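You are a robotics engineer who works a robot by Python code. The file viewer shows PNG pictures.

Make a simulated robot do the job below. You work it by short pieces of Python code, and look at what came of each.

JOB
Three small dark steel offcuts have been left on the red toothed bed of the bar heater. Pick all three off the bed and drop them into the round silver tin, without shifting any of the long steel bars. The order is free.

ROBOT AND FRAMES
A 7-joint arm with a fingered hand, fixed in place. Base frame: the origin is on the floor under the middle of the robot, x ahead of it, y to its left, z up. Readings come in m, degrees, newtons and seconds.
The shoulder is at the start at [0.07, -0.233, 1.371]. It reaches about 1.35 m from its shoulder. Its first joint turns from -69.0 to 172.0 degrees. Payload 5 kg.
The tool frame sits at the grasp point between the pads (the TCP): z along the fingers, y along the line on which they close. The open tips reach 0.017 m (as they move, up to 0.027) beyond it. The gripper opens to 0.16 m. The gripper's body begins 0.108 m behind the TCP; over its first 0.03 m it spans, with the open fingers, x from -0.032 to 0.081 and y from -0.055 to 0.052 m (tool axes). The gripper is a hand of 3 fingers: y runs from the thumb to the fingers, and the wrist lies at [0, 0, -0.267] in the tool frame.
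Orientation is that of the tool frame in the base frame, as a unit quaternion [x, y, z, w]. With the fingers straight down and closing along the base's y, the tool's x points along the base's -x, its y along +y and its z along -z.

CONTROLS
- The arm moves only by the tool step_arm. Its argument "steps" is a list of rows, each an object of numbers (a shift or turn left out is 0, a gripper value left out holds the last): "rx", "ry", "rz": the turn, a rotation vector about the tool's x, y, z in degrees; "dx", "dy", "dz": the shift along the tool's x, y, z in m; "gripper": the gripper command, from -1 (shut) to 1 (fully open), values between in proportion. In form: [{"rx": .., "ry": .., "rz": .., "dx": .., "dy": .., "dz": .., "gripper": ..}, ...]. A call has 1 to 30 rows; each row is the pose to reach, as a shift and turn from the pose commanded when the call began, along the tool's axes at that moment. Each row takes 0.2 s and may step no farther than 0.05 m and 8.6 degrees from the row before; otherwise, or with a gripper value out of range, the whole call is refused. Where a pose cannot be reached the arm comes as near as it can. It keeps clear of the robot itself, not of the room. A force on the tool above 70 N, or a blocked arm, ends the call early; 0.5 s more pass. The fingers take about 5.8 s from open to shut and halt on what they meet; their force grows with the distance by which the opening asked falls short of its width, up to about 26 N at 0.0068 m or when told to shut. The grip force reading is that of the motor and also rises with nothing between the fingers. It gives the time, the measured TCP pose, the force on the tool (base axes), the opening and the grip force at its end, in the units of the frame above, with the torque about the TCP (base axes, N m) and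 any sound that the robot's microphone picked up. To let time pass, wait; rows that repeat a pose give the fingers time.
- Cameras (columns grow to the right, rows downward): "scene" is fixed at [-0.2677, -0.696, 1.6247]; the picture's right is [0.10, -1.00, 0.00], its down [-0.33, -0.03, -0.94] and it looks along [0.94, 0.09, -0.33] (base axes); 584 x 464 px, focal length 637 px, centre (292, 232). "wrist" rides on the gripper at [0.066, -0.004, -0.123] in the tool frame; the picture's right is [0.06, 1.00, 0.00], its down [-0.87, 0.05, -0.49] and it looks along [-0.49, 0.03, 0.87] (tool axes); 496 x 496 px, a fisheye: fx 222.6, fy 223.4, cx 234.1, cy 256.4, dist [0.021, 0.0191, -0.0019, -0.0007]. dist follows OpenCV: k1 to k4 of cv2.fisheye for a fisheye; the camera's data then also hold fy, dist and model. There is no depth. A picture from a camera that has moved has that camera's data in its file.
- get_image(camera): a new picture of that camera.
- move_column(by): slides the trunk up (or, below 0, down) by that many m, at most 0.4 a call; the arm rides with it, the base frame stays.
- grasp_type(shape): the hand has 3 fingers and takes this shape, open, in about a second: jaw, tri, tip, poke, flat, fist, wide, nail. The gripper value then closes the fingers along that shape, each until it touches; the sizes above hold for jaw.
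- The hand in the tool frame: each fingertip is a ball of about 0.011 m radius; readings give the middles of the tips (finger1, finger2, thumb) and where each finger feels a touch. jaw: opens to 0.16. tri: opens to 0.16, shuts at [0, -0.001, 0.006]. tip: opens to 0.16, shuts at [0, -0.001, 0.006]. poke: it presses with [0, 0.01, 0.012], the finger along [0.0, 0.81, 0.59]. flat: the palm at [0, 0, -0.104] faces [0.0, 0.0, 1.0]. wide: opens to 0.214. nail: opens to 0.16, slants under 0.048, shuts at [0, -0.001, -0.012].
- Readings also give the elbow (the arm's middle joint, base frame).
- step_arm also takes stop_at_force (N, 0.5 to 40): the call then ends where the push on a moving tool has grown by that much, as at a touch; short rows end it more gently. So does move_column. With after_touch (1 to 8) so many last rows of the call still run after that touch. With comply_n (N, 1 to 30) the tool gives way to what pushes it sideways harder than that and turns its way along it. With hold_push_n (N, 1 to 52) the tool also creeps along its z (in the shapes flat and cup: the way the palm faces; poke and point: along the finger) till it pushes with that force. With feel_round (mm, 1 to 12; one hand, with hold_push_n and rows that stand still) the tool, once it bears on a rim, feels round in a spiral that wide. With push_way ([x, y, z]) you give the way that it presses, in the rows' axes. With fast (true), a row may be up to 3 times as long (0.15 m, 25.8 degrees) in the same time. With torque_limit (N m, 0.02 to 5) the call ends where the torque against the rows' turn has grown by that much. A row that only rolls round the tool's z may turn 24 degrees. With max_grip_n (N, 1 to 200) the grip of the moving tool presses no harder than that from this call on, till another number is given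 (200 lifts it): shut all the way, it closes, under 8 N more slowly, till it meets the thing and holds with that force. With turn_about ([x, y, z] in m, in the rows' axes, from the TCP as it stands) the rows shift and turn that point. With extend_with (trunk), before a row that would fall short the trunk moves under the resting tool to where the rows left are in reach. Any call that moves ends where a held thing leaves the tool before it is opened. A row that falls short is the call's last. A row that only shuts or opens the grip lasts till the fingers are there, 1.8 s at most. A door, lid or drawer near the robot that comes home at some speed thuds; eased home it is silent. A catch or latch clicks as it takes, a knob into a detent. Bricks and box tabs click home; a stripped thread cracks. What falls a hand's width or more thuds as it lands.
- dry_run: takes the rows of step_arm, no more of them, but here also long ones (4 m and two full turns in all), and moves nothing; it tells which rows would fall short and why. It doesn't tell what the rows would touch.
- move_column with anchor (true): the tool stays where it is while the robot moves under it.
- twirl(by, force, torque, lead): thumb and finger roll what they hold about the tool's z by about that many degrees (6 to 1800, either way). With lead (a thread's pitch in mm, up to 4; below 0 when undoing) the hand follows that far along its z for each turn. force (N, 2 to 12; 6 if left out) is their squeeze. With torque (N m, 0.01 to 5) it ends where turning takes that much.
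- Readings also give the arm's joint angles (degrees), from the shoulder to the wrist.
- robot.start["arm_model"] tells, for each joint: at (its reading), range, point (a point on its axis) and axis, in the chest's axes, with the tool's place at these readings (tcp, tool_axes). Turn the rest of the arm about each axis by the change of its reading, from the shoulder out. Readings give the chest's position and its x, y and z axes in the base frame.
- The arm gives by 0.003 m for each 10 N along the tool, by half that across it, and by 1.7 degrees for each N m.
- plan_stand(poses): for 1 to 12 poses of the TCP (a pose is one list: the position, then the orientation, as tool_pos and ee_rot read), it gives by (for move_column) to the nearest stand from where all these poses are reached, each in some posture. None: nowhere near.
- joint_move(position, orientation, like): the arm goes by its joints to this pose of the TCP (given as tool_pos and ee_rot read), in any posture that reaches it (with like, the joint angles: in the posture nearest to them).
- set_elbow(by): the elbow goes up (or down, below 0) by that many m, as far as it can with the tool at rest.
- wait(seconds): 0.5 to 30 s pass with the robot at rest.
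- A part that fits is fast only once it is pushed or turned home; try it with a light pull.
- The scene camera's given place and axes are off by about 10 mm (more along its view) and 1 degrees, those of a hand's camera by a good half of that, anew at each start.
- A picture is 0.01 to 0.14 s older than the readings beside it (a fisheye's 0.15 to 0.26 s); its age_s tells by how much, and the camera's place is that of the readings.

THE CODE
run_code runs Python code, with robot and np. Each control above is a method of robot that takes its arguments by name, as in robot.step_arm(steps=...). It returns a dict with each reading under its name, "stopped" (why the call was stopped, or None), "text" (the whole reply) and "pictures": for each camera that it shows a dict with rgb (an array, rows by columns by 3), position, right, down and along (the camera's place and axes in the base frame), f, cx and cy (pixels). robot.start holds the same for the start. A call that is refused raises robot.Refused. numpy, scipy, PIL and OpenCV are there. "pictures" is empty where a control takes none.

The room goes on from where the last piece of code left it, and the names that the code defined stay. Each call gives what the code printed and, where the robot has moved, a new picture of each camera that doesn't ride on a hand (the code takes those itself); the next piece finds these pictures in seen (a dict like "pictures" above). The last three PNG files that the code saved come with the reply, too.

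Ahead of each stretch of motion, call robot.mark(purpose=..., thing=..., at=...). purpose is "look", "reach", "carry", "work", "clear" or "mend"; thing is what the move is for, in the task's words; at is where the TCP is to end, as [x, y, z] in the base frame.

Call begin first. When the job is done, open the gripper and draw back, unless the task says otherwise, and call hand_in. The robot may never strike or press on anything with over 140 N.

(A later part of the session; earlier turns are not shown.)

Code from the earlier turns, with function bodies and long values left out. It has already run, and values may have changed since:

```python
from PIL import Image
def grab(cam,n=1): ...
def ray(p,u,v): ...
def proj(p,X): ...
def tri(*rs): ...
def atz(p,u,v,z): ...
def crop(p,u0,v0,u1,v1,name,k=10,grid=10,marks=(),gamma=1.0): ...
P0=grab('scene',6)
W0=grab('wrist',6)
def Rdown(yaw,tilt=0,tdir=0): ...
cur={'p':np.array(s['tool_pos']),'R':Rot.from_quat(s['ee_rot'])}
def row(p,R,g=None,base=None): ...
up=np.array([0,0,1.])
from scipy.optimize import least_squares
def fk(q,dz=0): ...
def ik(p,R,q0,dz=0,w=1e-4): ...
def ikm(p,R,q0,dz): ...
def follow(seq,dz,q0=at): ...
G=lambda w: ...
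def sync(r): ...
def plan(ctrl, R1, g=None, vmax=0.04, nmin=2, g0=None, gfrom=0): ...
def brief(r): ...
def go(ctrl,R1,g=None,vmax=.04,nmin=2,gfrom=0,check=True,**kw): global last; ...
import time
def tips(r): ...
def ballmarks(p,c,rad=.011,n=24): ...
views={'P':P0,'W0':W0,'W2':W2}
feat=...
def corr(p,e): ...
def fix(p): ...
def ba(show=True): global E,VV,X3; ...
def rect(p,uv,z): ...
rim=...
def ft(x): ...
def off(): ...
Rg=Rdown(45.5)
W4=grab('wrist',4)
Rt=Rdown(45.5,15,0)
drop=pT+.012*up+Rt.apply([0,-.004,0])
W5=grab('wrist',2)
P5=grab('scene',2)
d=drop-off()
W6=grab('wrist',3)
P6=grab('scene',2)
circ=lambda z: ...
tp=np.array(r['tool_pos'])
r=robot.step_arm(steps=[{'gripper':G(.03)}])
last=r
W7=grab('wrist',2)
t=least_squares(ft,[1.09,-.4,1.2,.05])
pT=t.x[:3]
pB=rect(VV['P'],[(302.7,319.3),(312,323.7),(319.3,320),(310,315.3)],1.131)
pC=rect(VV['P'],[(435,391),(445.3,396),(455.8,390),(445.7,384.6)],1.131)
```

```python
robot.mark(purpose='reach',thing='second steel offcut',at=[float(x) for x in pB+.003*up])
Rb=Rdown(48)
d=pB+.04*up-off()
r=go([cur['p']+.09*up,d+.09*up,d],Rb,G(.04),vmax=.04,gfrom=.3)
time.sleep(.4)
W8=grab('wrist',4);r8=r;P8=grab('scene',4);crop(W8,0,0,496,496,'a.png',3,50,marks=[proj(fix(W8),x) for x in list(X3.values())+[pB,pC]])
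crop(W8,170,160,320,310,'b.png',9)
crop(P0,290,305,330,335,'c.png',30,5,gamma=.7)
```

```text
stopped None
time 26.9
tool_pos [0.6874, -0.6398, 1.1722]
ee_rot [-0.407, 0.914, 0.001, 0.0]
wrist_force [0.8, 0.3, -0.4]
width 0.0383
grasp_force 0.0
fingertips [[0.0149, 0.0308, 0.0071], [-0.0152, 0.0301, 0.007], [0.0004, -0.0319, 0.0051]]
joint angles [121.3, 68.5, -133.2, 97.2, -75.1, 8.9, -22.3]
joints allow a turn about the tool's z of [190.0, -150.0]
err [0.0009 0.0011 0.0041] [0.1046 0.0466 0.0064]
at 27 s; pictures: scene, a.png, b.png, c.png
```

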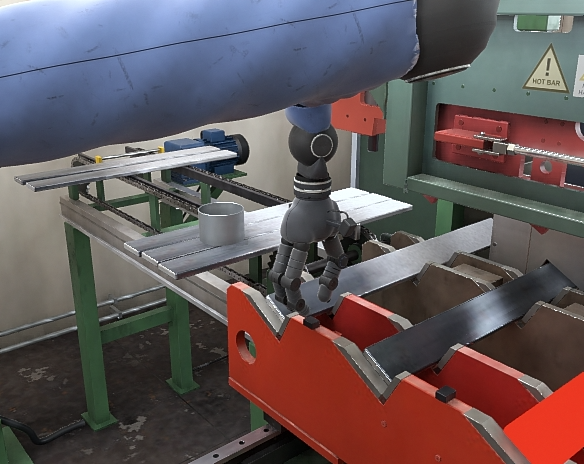

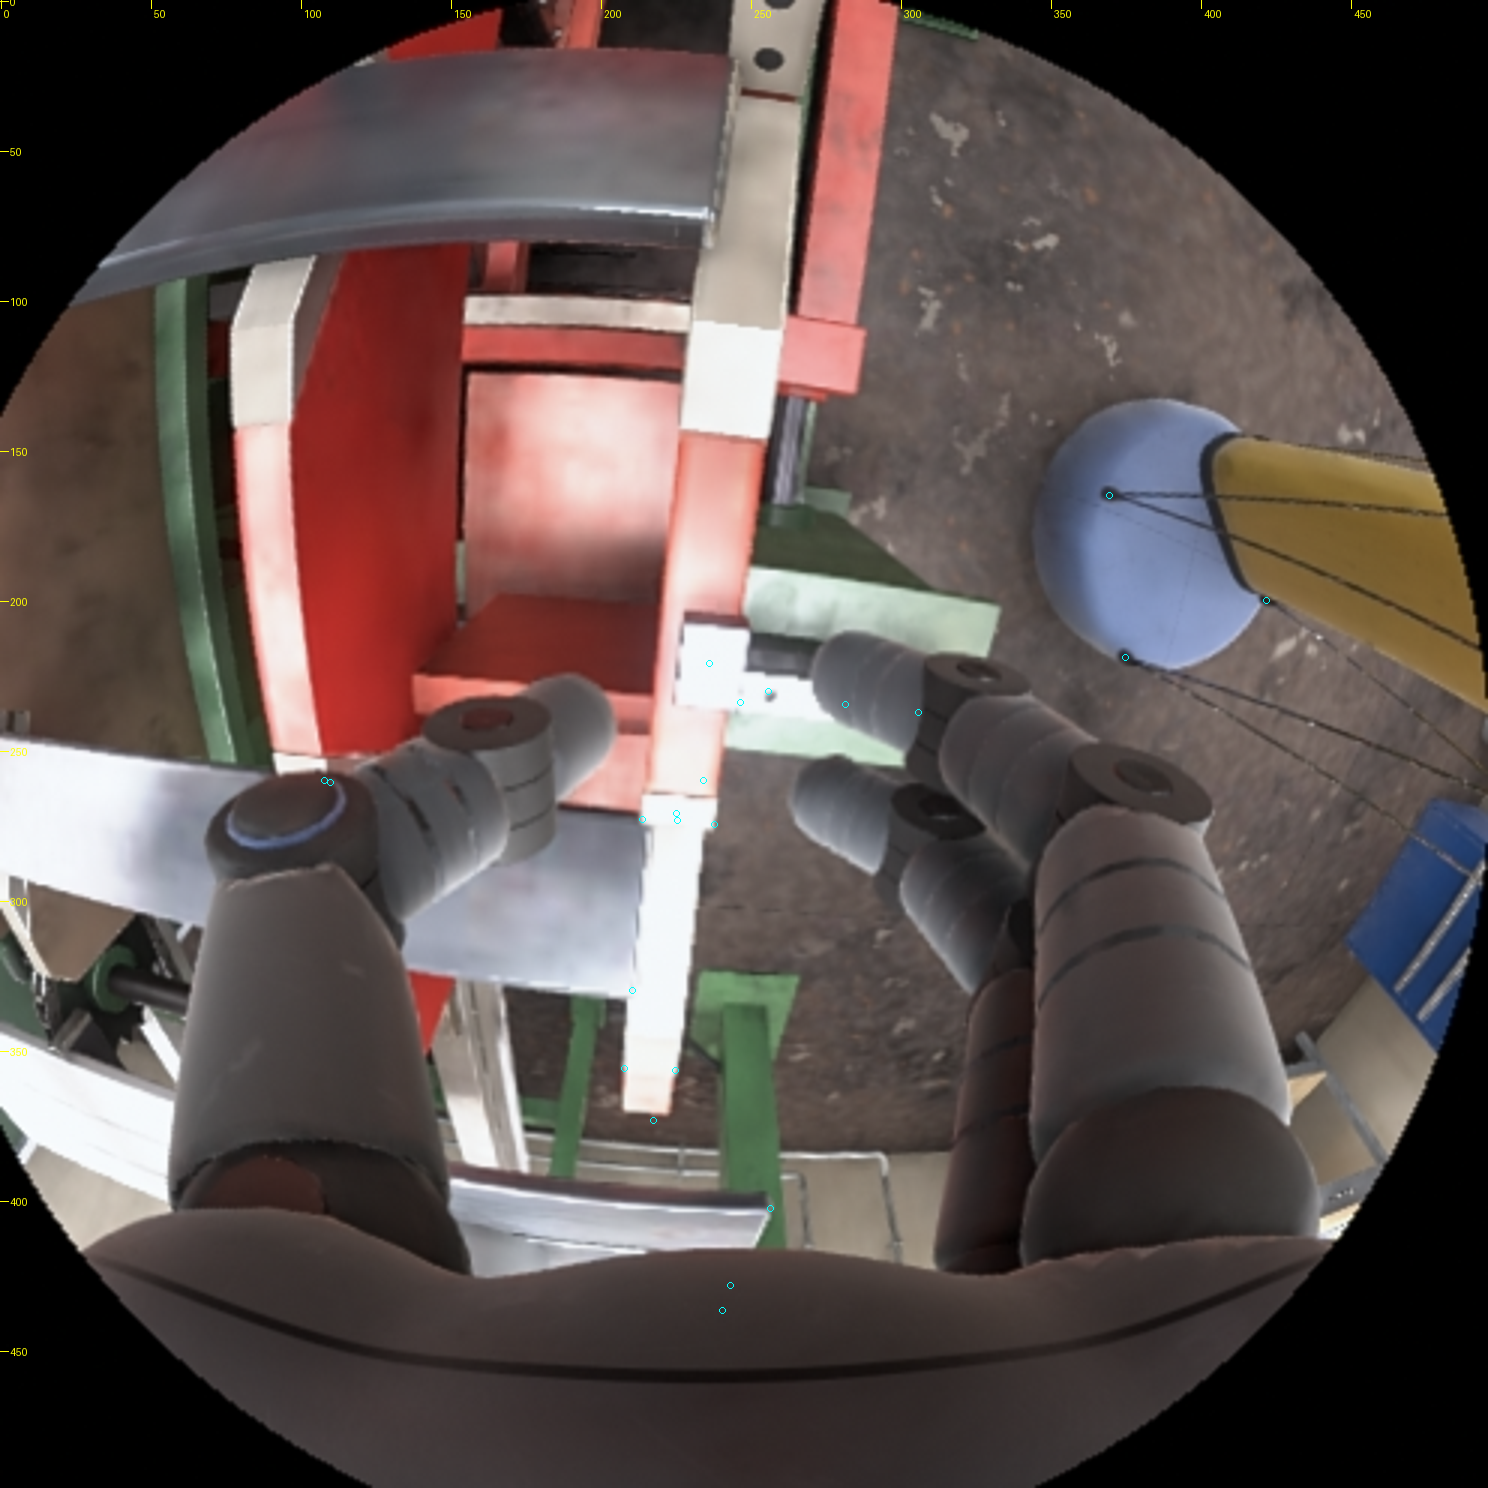

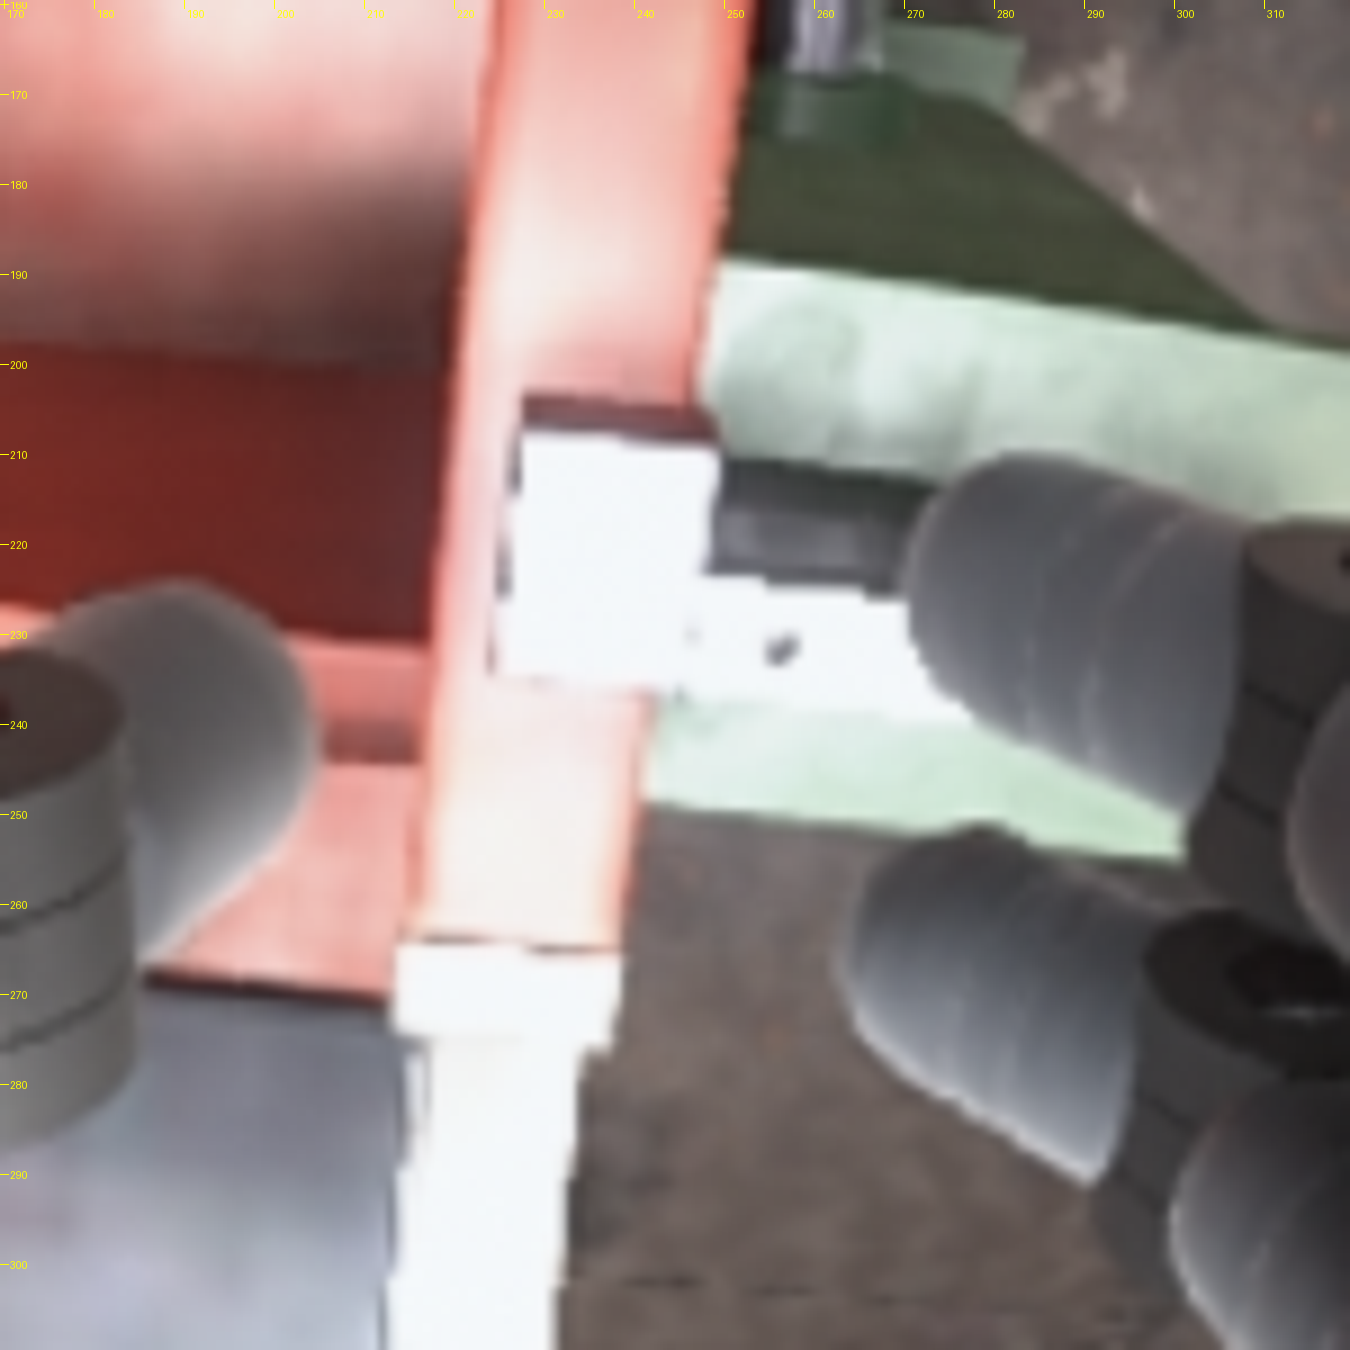

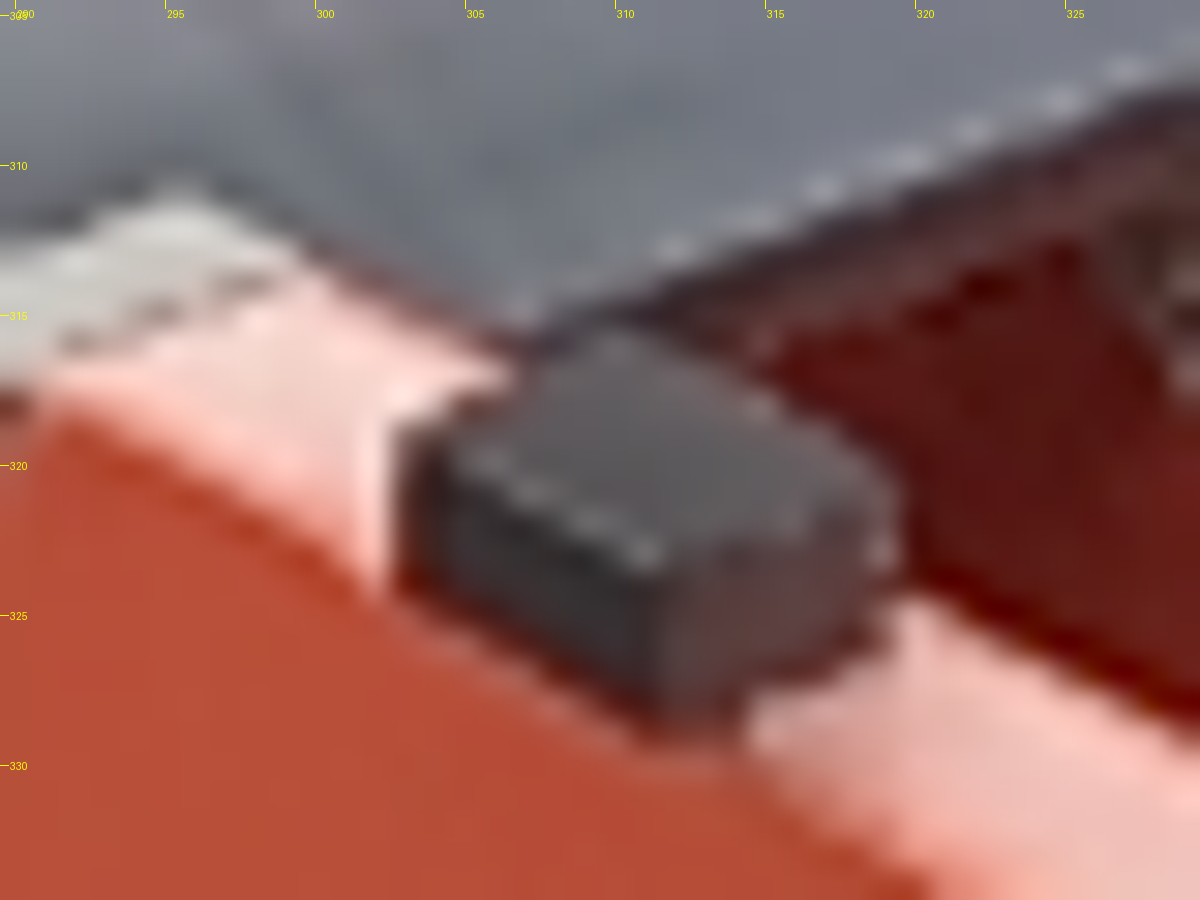

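```python
views['W4']=W4;views['W8']=W8
for n,u in {'A':(240.2,247.3),'eo':(254.5,206),'ei':(219.7,204.3)}.items(): feat[n]['W4']=u
for n,u in {'to':(237.5,276),'ti':(213,274),'k1':(369.3,164),'k2':(375,219),'c4':(256.3,402.7),'h1':(256.4,231.8)}.items(): feat[n]['W8']=u
feat['B']={'W8':(236.4,222.5),'P':(310.8,319.5)}
feat['fo']={'W8':(255,145.7),'P':(332,340)};feat['fi']={'W8':(226.3,142.5),'P':(341,336)}
ba(show=['A','B','eo','ei','to','ti','fo','fi'])
pB=rect(VV['W8'],[(226.8,207.3),(249.5,209.3),(245.3,236.4),(224.2,234.6)],X3['B'][2])
print('A grasp cam offset',Rg.inv().apply(X3['A']-VV['W4']['position']),' B now',Rb.inv().apply(pB-VV['W8']['position']))
tg=pB+.0025*up+Rb.apply([0,-.001,0]);print(tg,tg-np.array(last['tool_pos']))
print(Rb.apply(Rb.inv().apply(pB-VV['W8']['position'])-Rg.inv().apply(X3['A']-VV['W4']['position'])))
```

```text
E [ 0.0064 -0.0025 -0.0158 -0.0061 -0.0018 -0.002  -0.0018  0.0023 -0.0008 -0.0037 -0.0019 -0.0037] cost 28.666157280813838
A [ 0.8392 -0.4862  1.1316] [0.0006 0.0006 0.0014] [0.3, 0.7, 0.2, 0.3]
to [ 0.7201 -0.594   1.1203] [0.0006 0.0007 0.0011] [0.1, 0.3, 0.9, 0.2, 0.2]
ti [ 0.7366 -0.6103  1.1211] [0.0006 0.0007 0.0011] [0.3, 0.4, 0.1, 0.3]
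eo [ 0.8167 -0.498   1.119 ] [0.0005 0.0006 0.0014] [0.3, 0.9, 0.3, 0.2]
ei [ 0.8327 -0.5141  1.1209] [0.0006 0.0006 0.0016] [0.2, 0.6, 0.3, 0.2]
B [ 0.6847 -0.641   1.1325] [0.0009 0.0009 0.0018] [0.0, 0.0]
fo [ 0.6376 -0.6784  1.1216] [0.0008 0.0009 0.0018] [0.2, 0.3]
fi [ 0.653  -0.6933  1.1213] [0.0008 0.0009 0.0019] [0.1, 0.1]
[array([-0.6,  0.6]), array([ 0.3, -0.3]), array([-0.7, -0.4]), array([ 0.4, -0.8]), array([0.1, 0.1]), array([0.1, 0.6]), array([ 1.5, -1.4]), array([-0.1,  0.9]), array([0.3, 0.6]), array([0.1, 0.5])]
centre [ 0.6846 -0.6411  1.1325] sides [0.0174 0.023  0.0171 0.023 ] az [ 136.6   44.8  -43.6 -134.4]
A grasp cam offset [-0.0649  0.0074  0.1267]  B now [-0.0624  0.0053  0.1636]
[ 0.6853 -0.6418  1.135 ] [-0.0021 -0.002  -0.0372]
[-0.0001 -0.0032 -0.0369]
at 27 s; pictures: none, as the robot has not moved
```

```python
Rb=Rdown(46)
r=go([cur['p']+np.array([-.0007,-.0027,-.037])],Rb,vmax=.012,stop_at_force=6)
time.sleep(.4)
W9=grab('wrist',3);P9=grab('scene',3)
crop(W9,170,160,320,300,'b.png',9,marks=[(240.2,247.3)])
crop(P9,275,285,345,345,'c.png',14,gamma=.7)
```

```text
stopped None
time 28.8
tool_pos [0.6849, -0.6437, 1.1352]
ee_rot [-0.39, 0.921, -0.001, 0.001]
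wrist_force [-0.2, -0.2, -0.2]
width 0.0383
grasp_force 0.0
fingertips [[0.0149, 0.0308, 0.0071], [-0.0152, 0.0301, 0.007], [0.0004, -0.0319, 0.0051]]
joint angles [115.8, 69.2, -130.2, 96.4, -73.2, 6.5, -20.9]
joints allow a turn about the tool's z of [190.0, -150.0]
err [-0.0009 -0.0001  0.0041] [-0.0607 -0.1502 -0.0993]
at 29 s; pictures: scene, b.png, c.png
```

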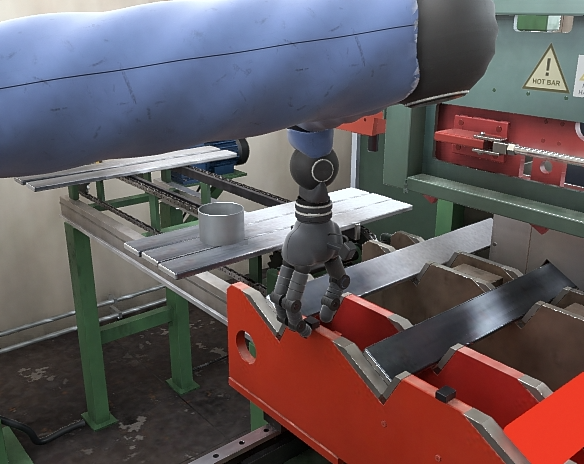

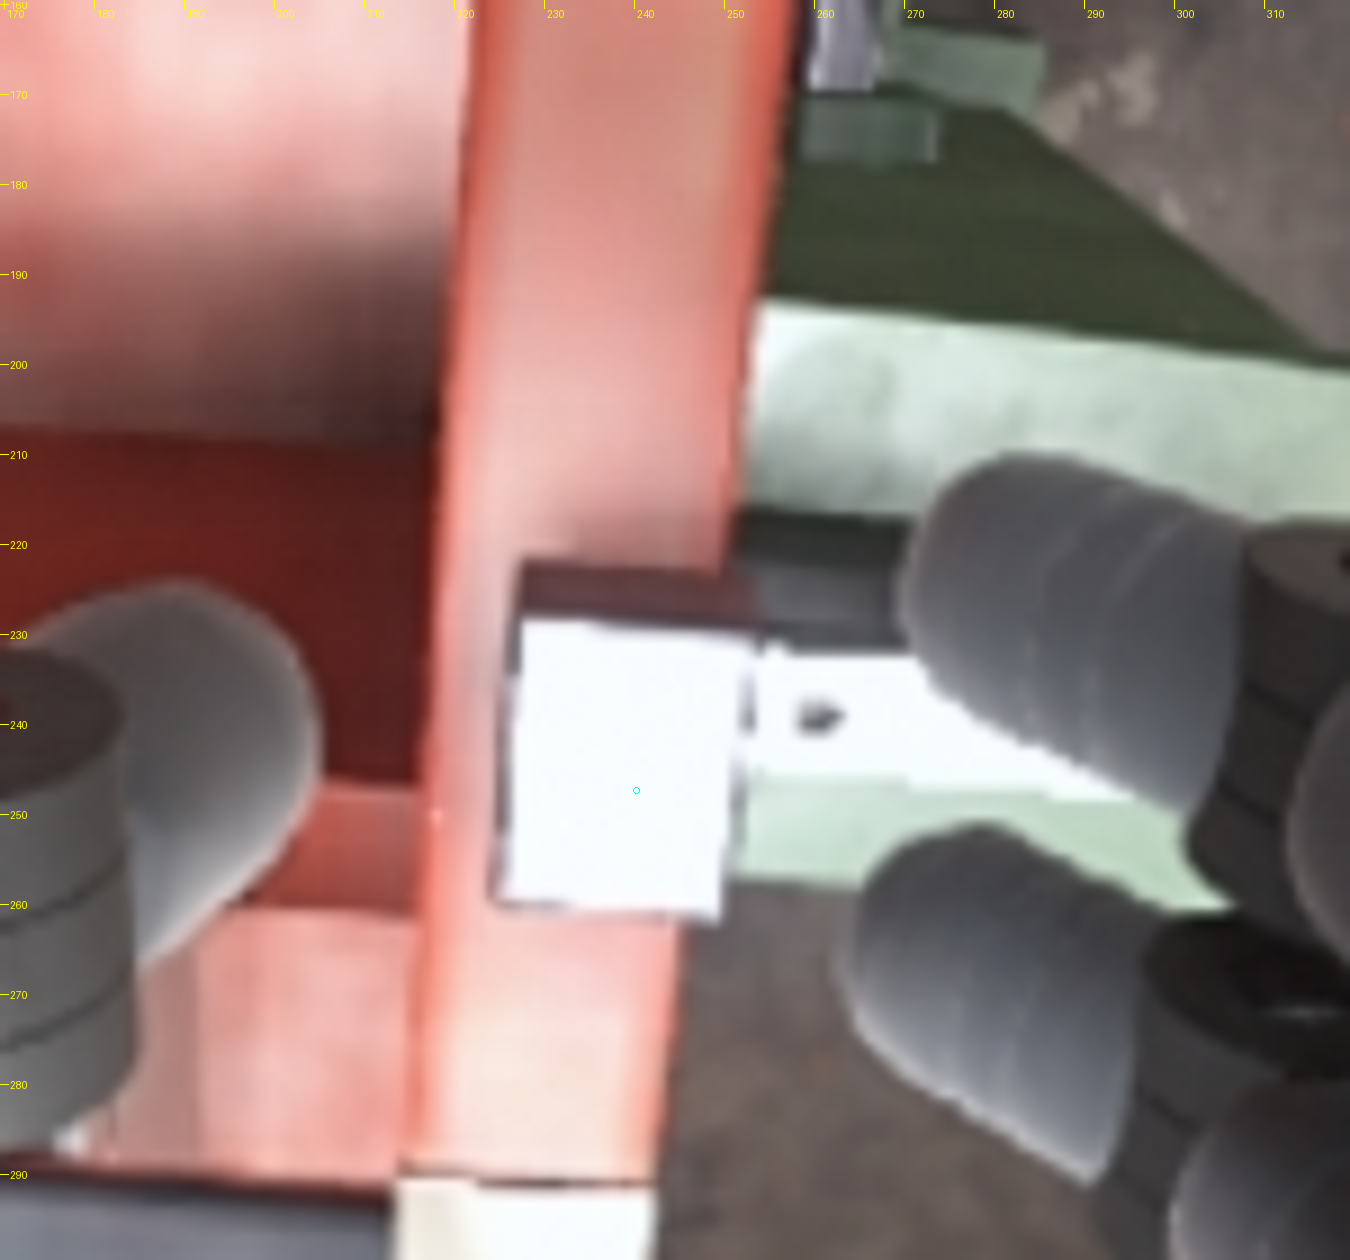

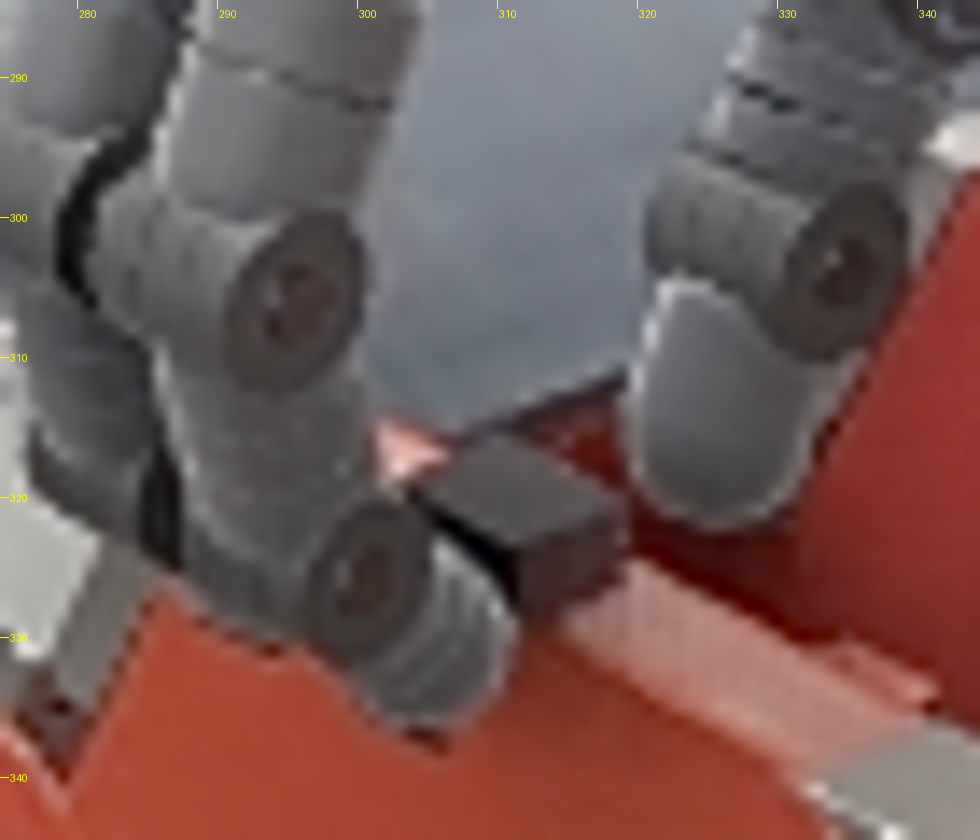

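```python
r=robot.step_arm(steps=[{'gripper':-1}],max_grip_n=9);last=r;brief(r)
drop=pT+.012*up+Rt.apply([.003,-.002,0])
if len(r.get('touch') or [])>=3 and .011<r['width']<.019 and r['grasp_force']>6:
    robot.mark(purpose='carry',thing='second steel offcut',at=[float(x) for x in drop])
    r=go([cur['p']+.02*up],Rb,vmax=.008)
time.sleep(.3)
W5=grab('wrist',2);P5=grab('scene',2)
crop(W5,170,160,320,300,'b.png',6)
crop(P5,275,280,345,340,'c.png',12,gamma=.7)
```

```text
stopped None
time 30.7
tool_pos [0.6847, -0.6435, 1.1352]
ee_rot [-0.39, 0.921, -0.001, 0.001]
wrist_force [0.5, -0.4, -0.5]
width 0.0124
grasp_force 6.6
fingertips [[0.0146, 0.0184, 0.0057], [-0.0158, 0.0154, 0.0073], [0.0002, -0.0186, 0.0051]]
joint angles [115.8, 69.2, -130.2, 96.5, -73.2, 6.4, -20.9]
mean force [0.26, -0.43, 0.28]
touch [[0.0094, 0.0124, 0.007], [-0.0139, 0.0091, 0.0069], [-0.0011, -0.0089, 0.0065]]
joints allow a turn about the tool's z of [190.0, -150.0]
stopped None
time 31.7
tool_pos [0.6849, -0.6441, 1.1529]
ee_rot [-0.39, 0.921, -0.002, 0.001]
wrist_force [0.0, 0.4, -0.4]
width 0.0125
grasp_force 5.8
fingertips [[0.0148, 0.0157, 0.0051], [-0.0158, 0.0154, 0.0073], [-0.0002, -0.0176, 0.0039]]
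joint angles [117.1, 69.4, -129.4, 96.6, -75.3, 7.0, -21.0]
touch [[0.0057, 0.0128, 0.0046], [-0.0131, 0.0081, 0.0048], [-0.0038, -0.0076, 0.0048]]
joints allow a turn about the tool's z of [190.0, -150.0]
err [-0.0009 -0.0005  0.0018] [-0.1662 -0.195  -0.0993]
at 32 s; pictures: scene, b.png, c.png
```

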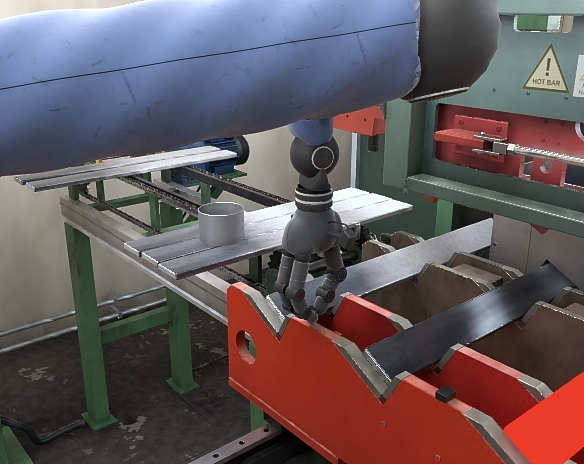

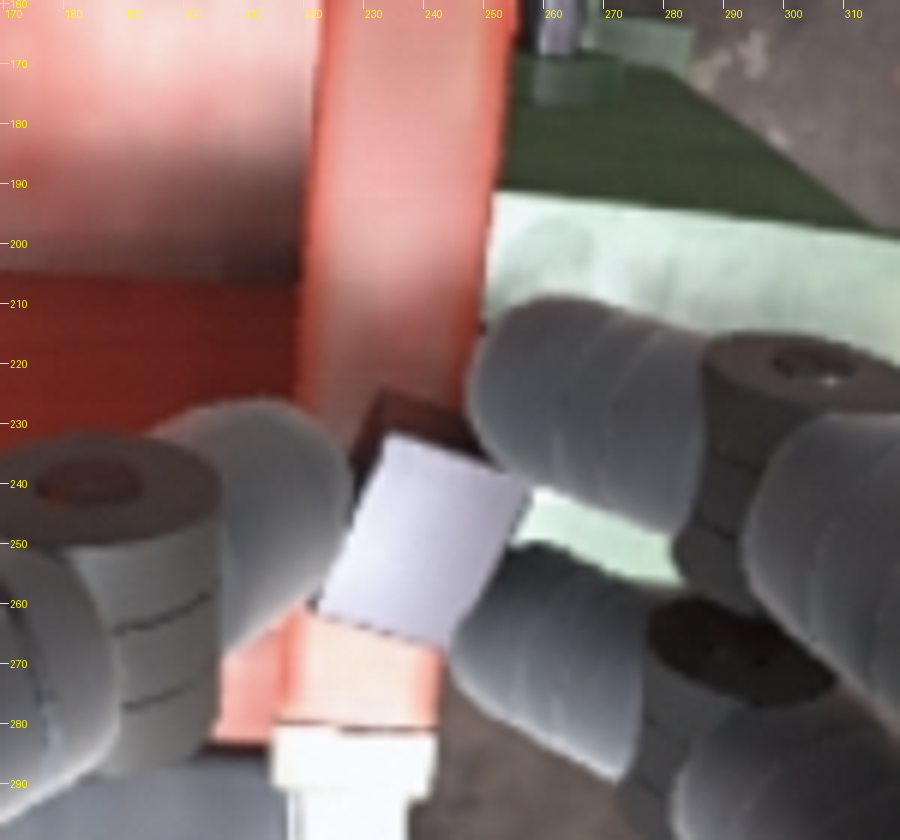

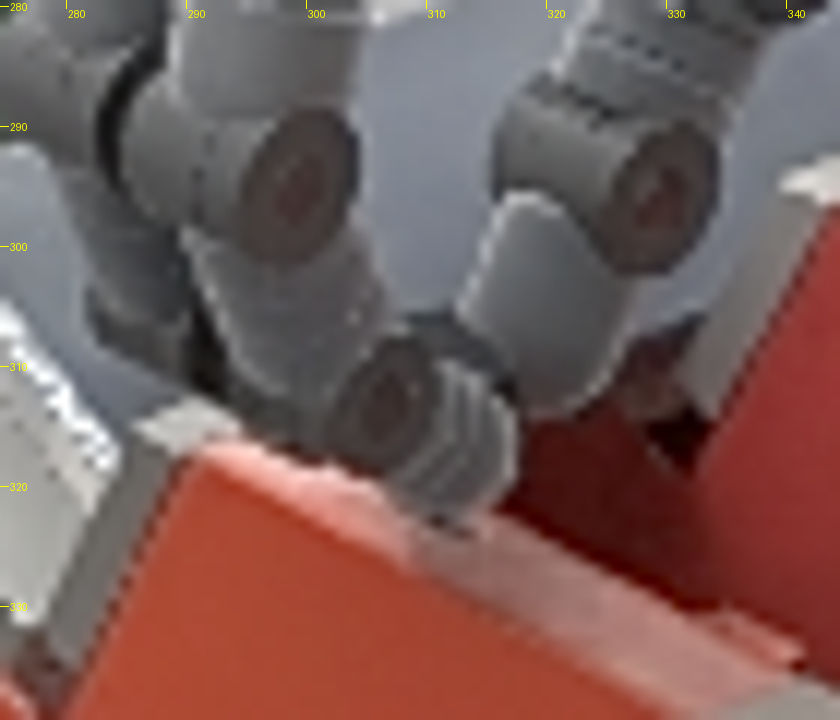

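```python
ims=[W5['rgb'][210:290,200:280]]
for k in range(3):
    time.sleep(.5);x=robot.get_image(camera='wrist');print(x['text']);ims.append(x['pictures']['wrist']['rgb'][210:290,200:280])
Image.fromarray(np.hstack(ims)).resize((1920,480),Image.BICUBIC).save('a.png')
```

```text
taken
taken
taken
at 32 s; pictures: a.png
```

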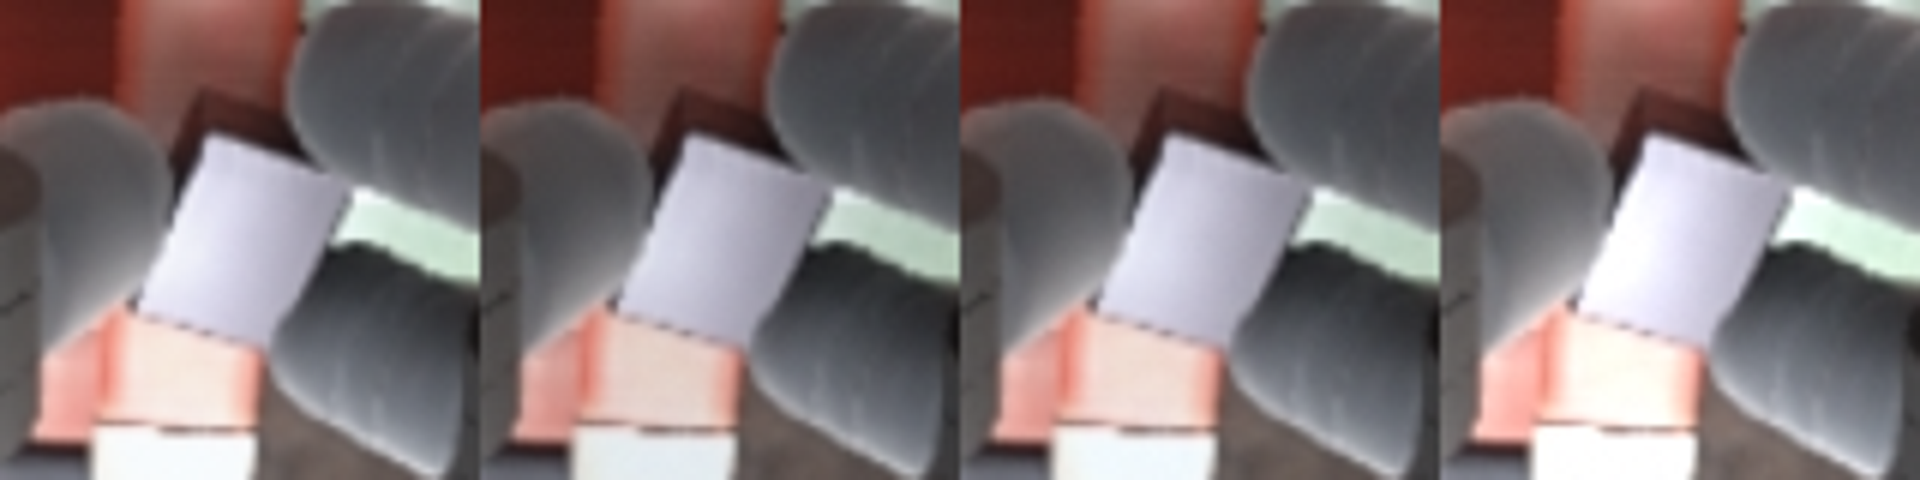

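```python
r=robot.wait(seconds=1.0);last=r;brief(r)
x=grab('wrist');Image.fromarray(np.hstack([ims[0],x['rgb'][210:290,200:280]])).resize((1280,640),Image.BICUBIC).save('a.png')
```

```text
stopped None
time 32.7
tool_pos [0.6849, -0.6441, 1.1526]
ee_rot [-0.39, 0.921, -0.001, 0.0]
wrist_force [-0.2, -0.3, 0.0]
width 0.0121
grasp_force 6.7
fingertips [[0.0148, 0.0157, 0.0051], [-0.0158, 0.0154, 0.0073], [-0.0002, -0.0176, 0.0039]]
joint angles [117.1, 69.4, -129.4, 96.6, -75.3, 7.0, -21.0]
mean force [0.2, -0.17, -0.59]
touch [[0.0062, 0.0126, 0.0053], [-0.0137, 0.008, 0.0062], [-0.0031, -0.0072, 0.0043]]
at 33 s; pictures: scene, a.png
```

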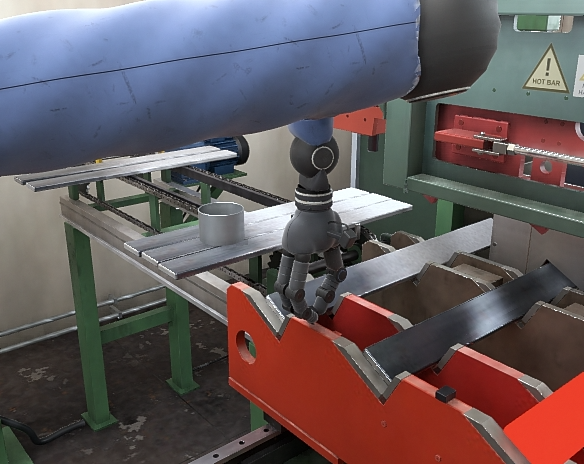

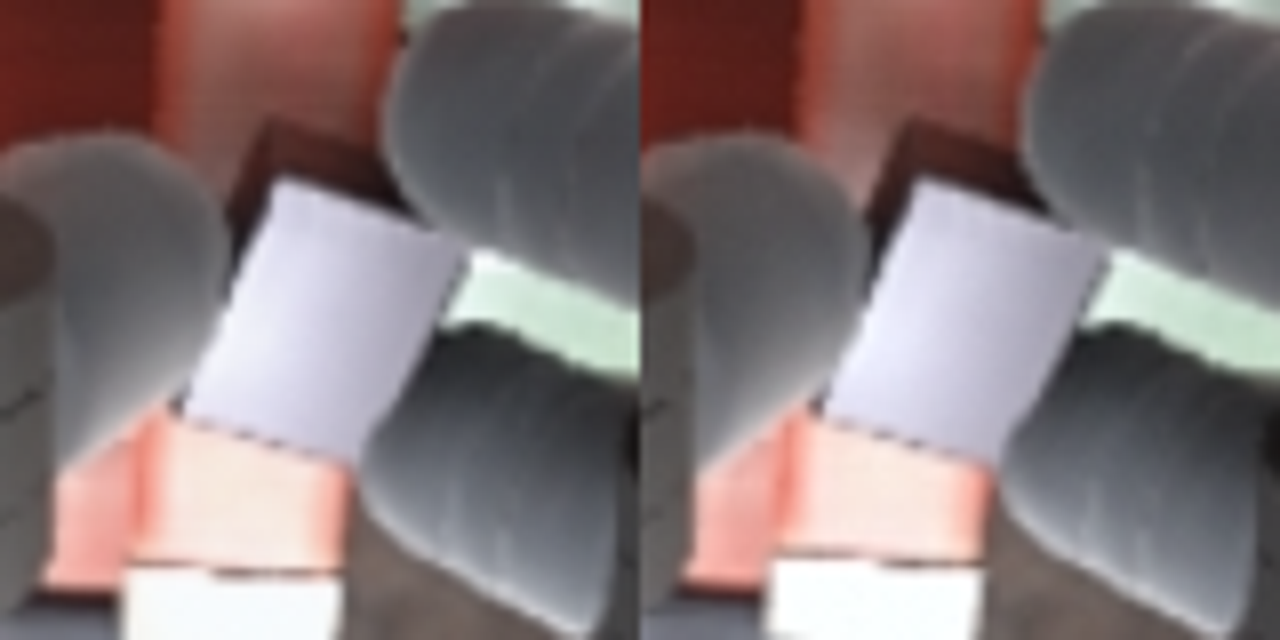

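```python
d=drop-np.array([-.002,-.001,.003])
r=go([cur['p']+np.array([.03,.03,.08]),d+.09*up,d],Rt,vmax=.03)
time.sleep(.3)
W6=grab('wrist',2);P6=grab('scene',2)
tp=np.array(r['tool_pos'])
crop(W6,130,110,370,330,'b.png',4,50,marks=[proj(fix(W6),x) for x in circ(1.2016)+[np.r_[tp[:2],1.132]]])
crop(P6,170,160,270,260,'c.png',7,gamma=.8)
```

```text
stopped None
time 38.4
tool_pos [1.0731, -0.4143, 1.2134]
ee_rot [-0.383, 0.915, -0.05, 0.12]
wrist_force [-0.6, -0.5, 0.4]
width 0.0113
grasp_force 6.2
fingertips [[0.0148, 0.0157, 0.0051], [-0.0144, 0.0158, 0.006], [-0.0001, -0.0175, 0.0054]]
joint angles [103.9, 31.4, -120.6, 57.4, -62.3, 15.0, -15.5]
touch [[0.0061, 0.0125, 0.0046], [-0.0122, 0.0083, 0.0064], [-0.0028, -0.0077, 0.0048]]
joints allow a turn about the tool's z of [200.0, -170.0]
err [-0.0015 -0.0012  0.0029] [ 0.0431  0.067  -0.068 ]
at 38 s; pictures: scene, b.png, c.png
```

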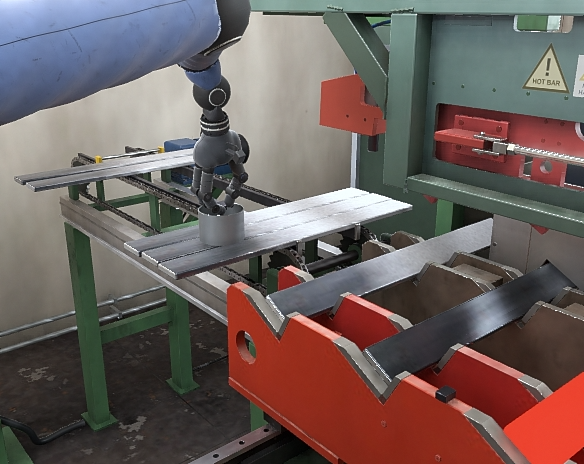

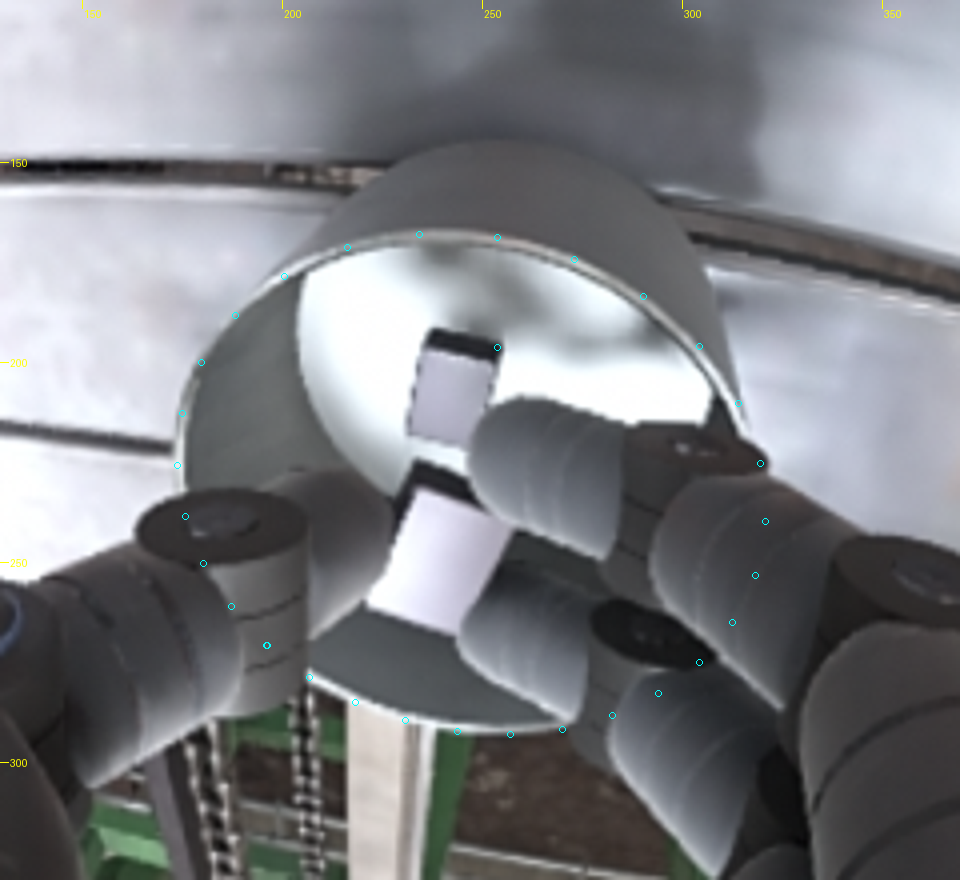

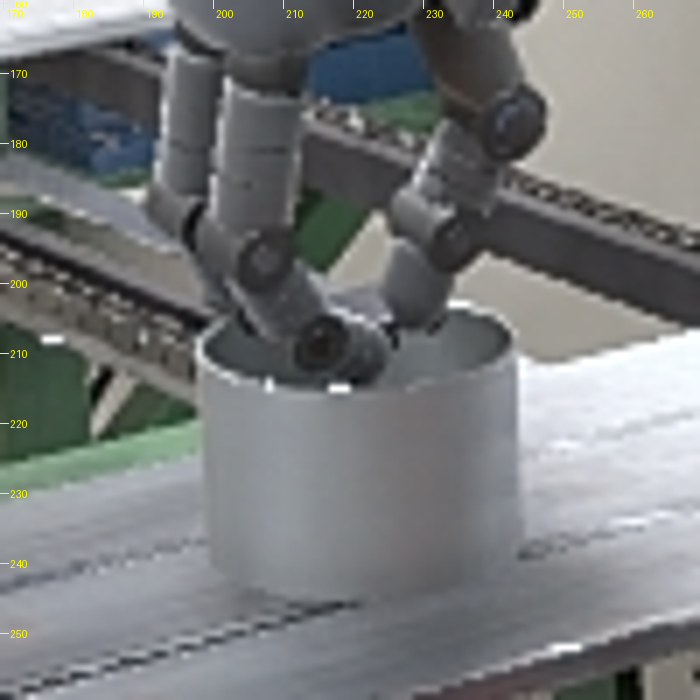

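```python
robot.mark(purpose='clear',thing='second steel offcut',at=[float(x) for x in drop])
r=robot.step_arm(steps=[{'gripper':G(.03)}]);last=r;brief(r)
time.sleep(.4)
W7=grab('wrist',2)
crop(W7,150,120,350,320,'b.png',5,50)
pC=rect(VV['P'],[(435,391),(445.3,396),(455.8,390),(445.7,384.6)],1.133)
gp=np.array([.0078,0,.0054])
for tl in (14,18,22,26):
    Rc=Rdown(25.2,tl,45.5)
    tc=pC-.004*up-Rc.apply(gp);hv=tc+.04*up
    rows=plan([cur['p']+.09*up,hv+np.array([.05,.05,.06]),hv],Rc,vmax=.042)
    print(tl,len(rows),robot.dry_run(steps=rows+[row(tc,Rc)])['text'])
```

```text
stopped None
time 39.6
tool_pos [1.0728, -0.4139, 1.2134]
ee_rot [-0.383, 0.915, -0.05, 0.12]
wrist_force [0.2, -0.2, 0.0]
width 0.0298
grasp_force 0.0
fingertips [[0.0146, 0.025, 0.0063], [-0.0154, 0.0253, 0.0052], [-0.0004, -0.0265, 0.0051]]
joint angles [103.9, 31.5, -120.6, 57.5, -62.3, 15.0, -15.4]
mean force [0.05, 0.14, -0.11]
joints allow a turn about the tool's z of [200.0, -170.0]
centre [ 0.4919 -0.8408  1.133 ] sides [0.0166 0.0229 0.0172 0.0242] az [-130.4  -45.3   45.   136.4]
14 24 every row is in reach
fingertips at the last pose, as now bent (base frame): [[0.473, -0.82, 1.131], [0.5, -0.808, 1.138], [0.509, -0.861, 1.132]]
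18 24 every row is in reach
fingertips at the last pose, as now bent (base frame): [[0.473, -0.82, 1.132], [0.499, -0.809, 1.14], [0.509, -0.861, 1.131]]
22 24 every row is in reach
fingertips at the last pose, as now bent (base frame): [[0.473, -0.82, 1.132], [0.499, -0.809, 1.142], [0.509, -0.861, 1.131]]
26 24 every row is in reach
fingertips at the last pose, as now bent (base frame): [[0.473, -0.82, 1.132], [0.498, -0.81, 1.144], [0.509, -0.861, 1.131]]
at 40 s; pictures: scene, b.png
```

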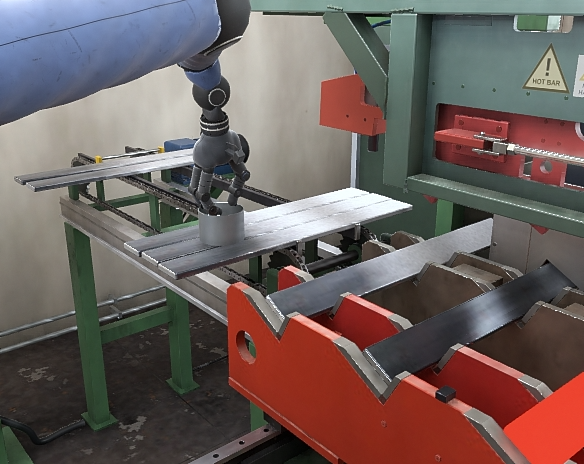

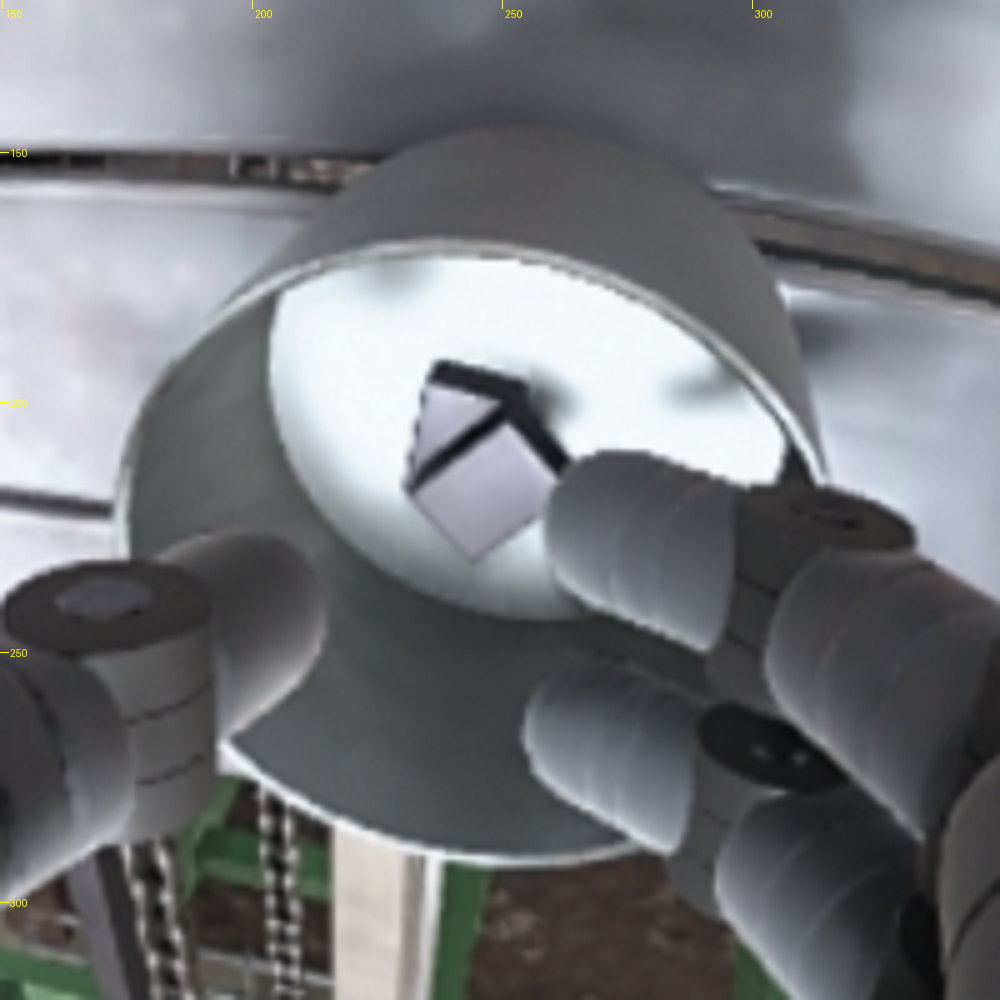

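```python
w0=VV['W0']
for u in [(97,40),(85,52),(70,60),(190,177)]: print(u,atz(w0,*u,0),atz(w0,*u,.5),atz(w0,*u,.8))
Rc=Rdown(25.2,20,45.5);tc=pC-.004*up-Rc.apply(gp);hv=tc+.04*up
follow([('mid',(cur['p']+hv)/2+.05*up,Rdown(35,17,25)),('hv',hv,Rc),('C',tc,Rc)],.17,np.array(last['joint angles']))
mk=[proj(w0,[x,y,z]) for x,y in [(0,-.85),(.2,-.92),(.43,-.97)] for z in np.arange(0,1.2,.1)]
crop(W0,0,0,220,220,'a.png',6,20,marks=mk)
```

```text
(97, 40) [-0.3705 -1.0291  0.    ] [-0.1144 -0.699   0.5   ] [ 0.0393 -0.5009  0.8   ]
(85, 52) [-0.2981 -1.1274  0.    ] [-0.0656 -0.7652  0.5   ] [ 0.0739 -0.548   0.8   ]
(70, 60) [-0.268  -1.2643  0.    ] [-0.0452 -0.8576  0.5   ] [ 0.0884 -0.6135  0.8   ]
(190, 177) [ 0.6818 -0.3076  0.    ] [ 0.5952 -0.2125  0.5   ] [ 0.5433 -0.1554  0.8   ]
  mid [ 113.   71. -116.   91.  -69.    9.  -14.] 0.0 [ 0.2713 -0.7539  1.6097]
  hv [ 100.  101. -100.   90.  -78.   15.  -34.] 0.0 [ 0.0037 -0.791   1.5229]
  C [ 81. 100. -91.  91. -68.  18. -33.] 0.0 [ 0.0084 -0.7918  1.5497]
at 40 s; pictures: a.png
```

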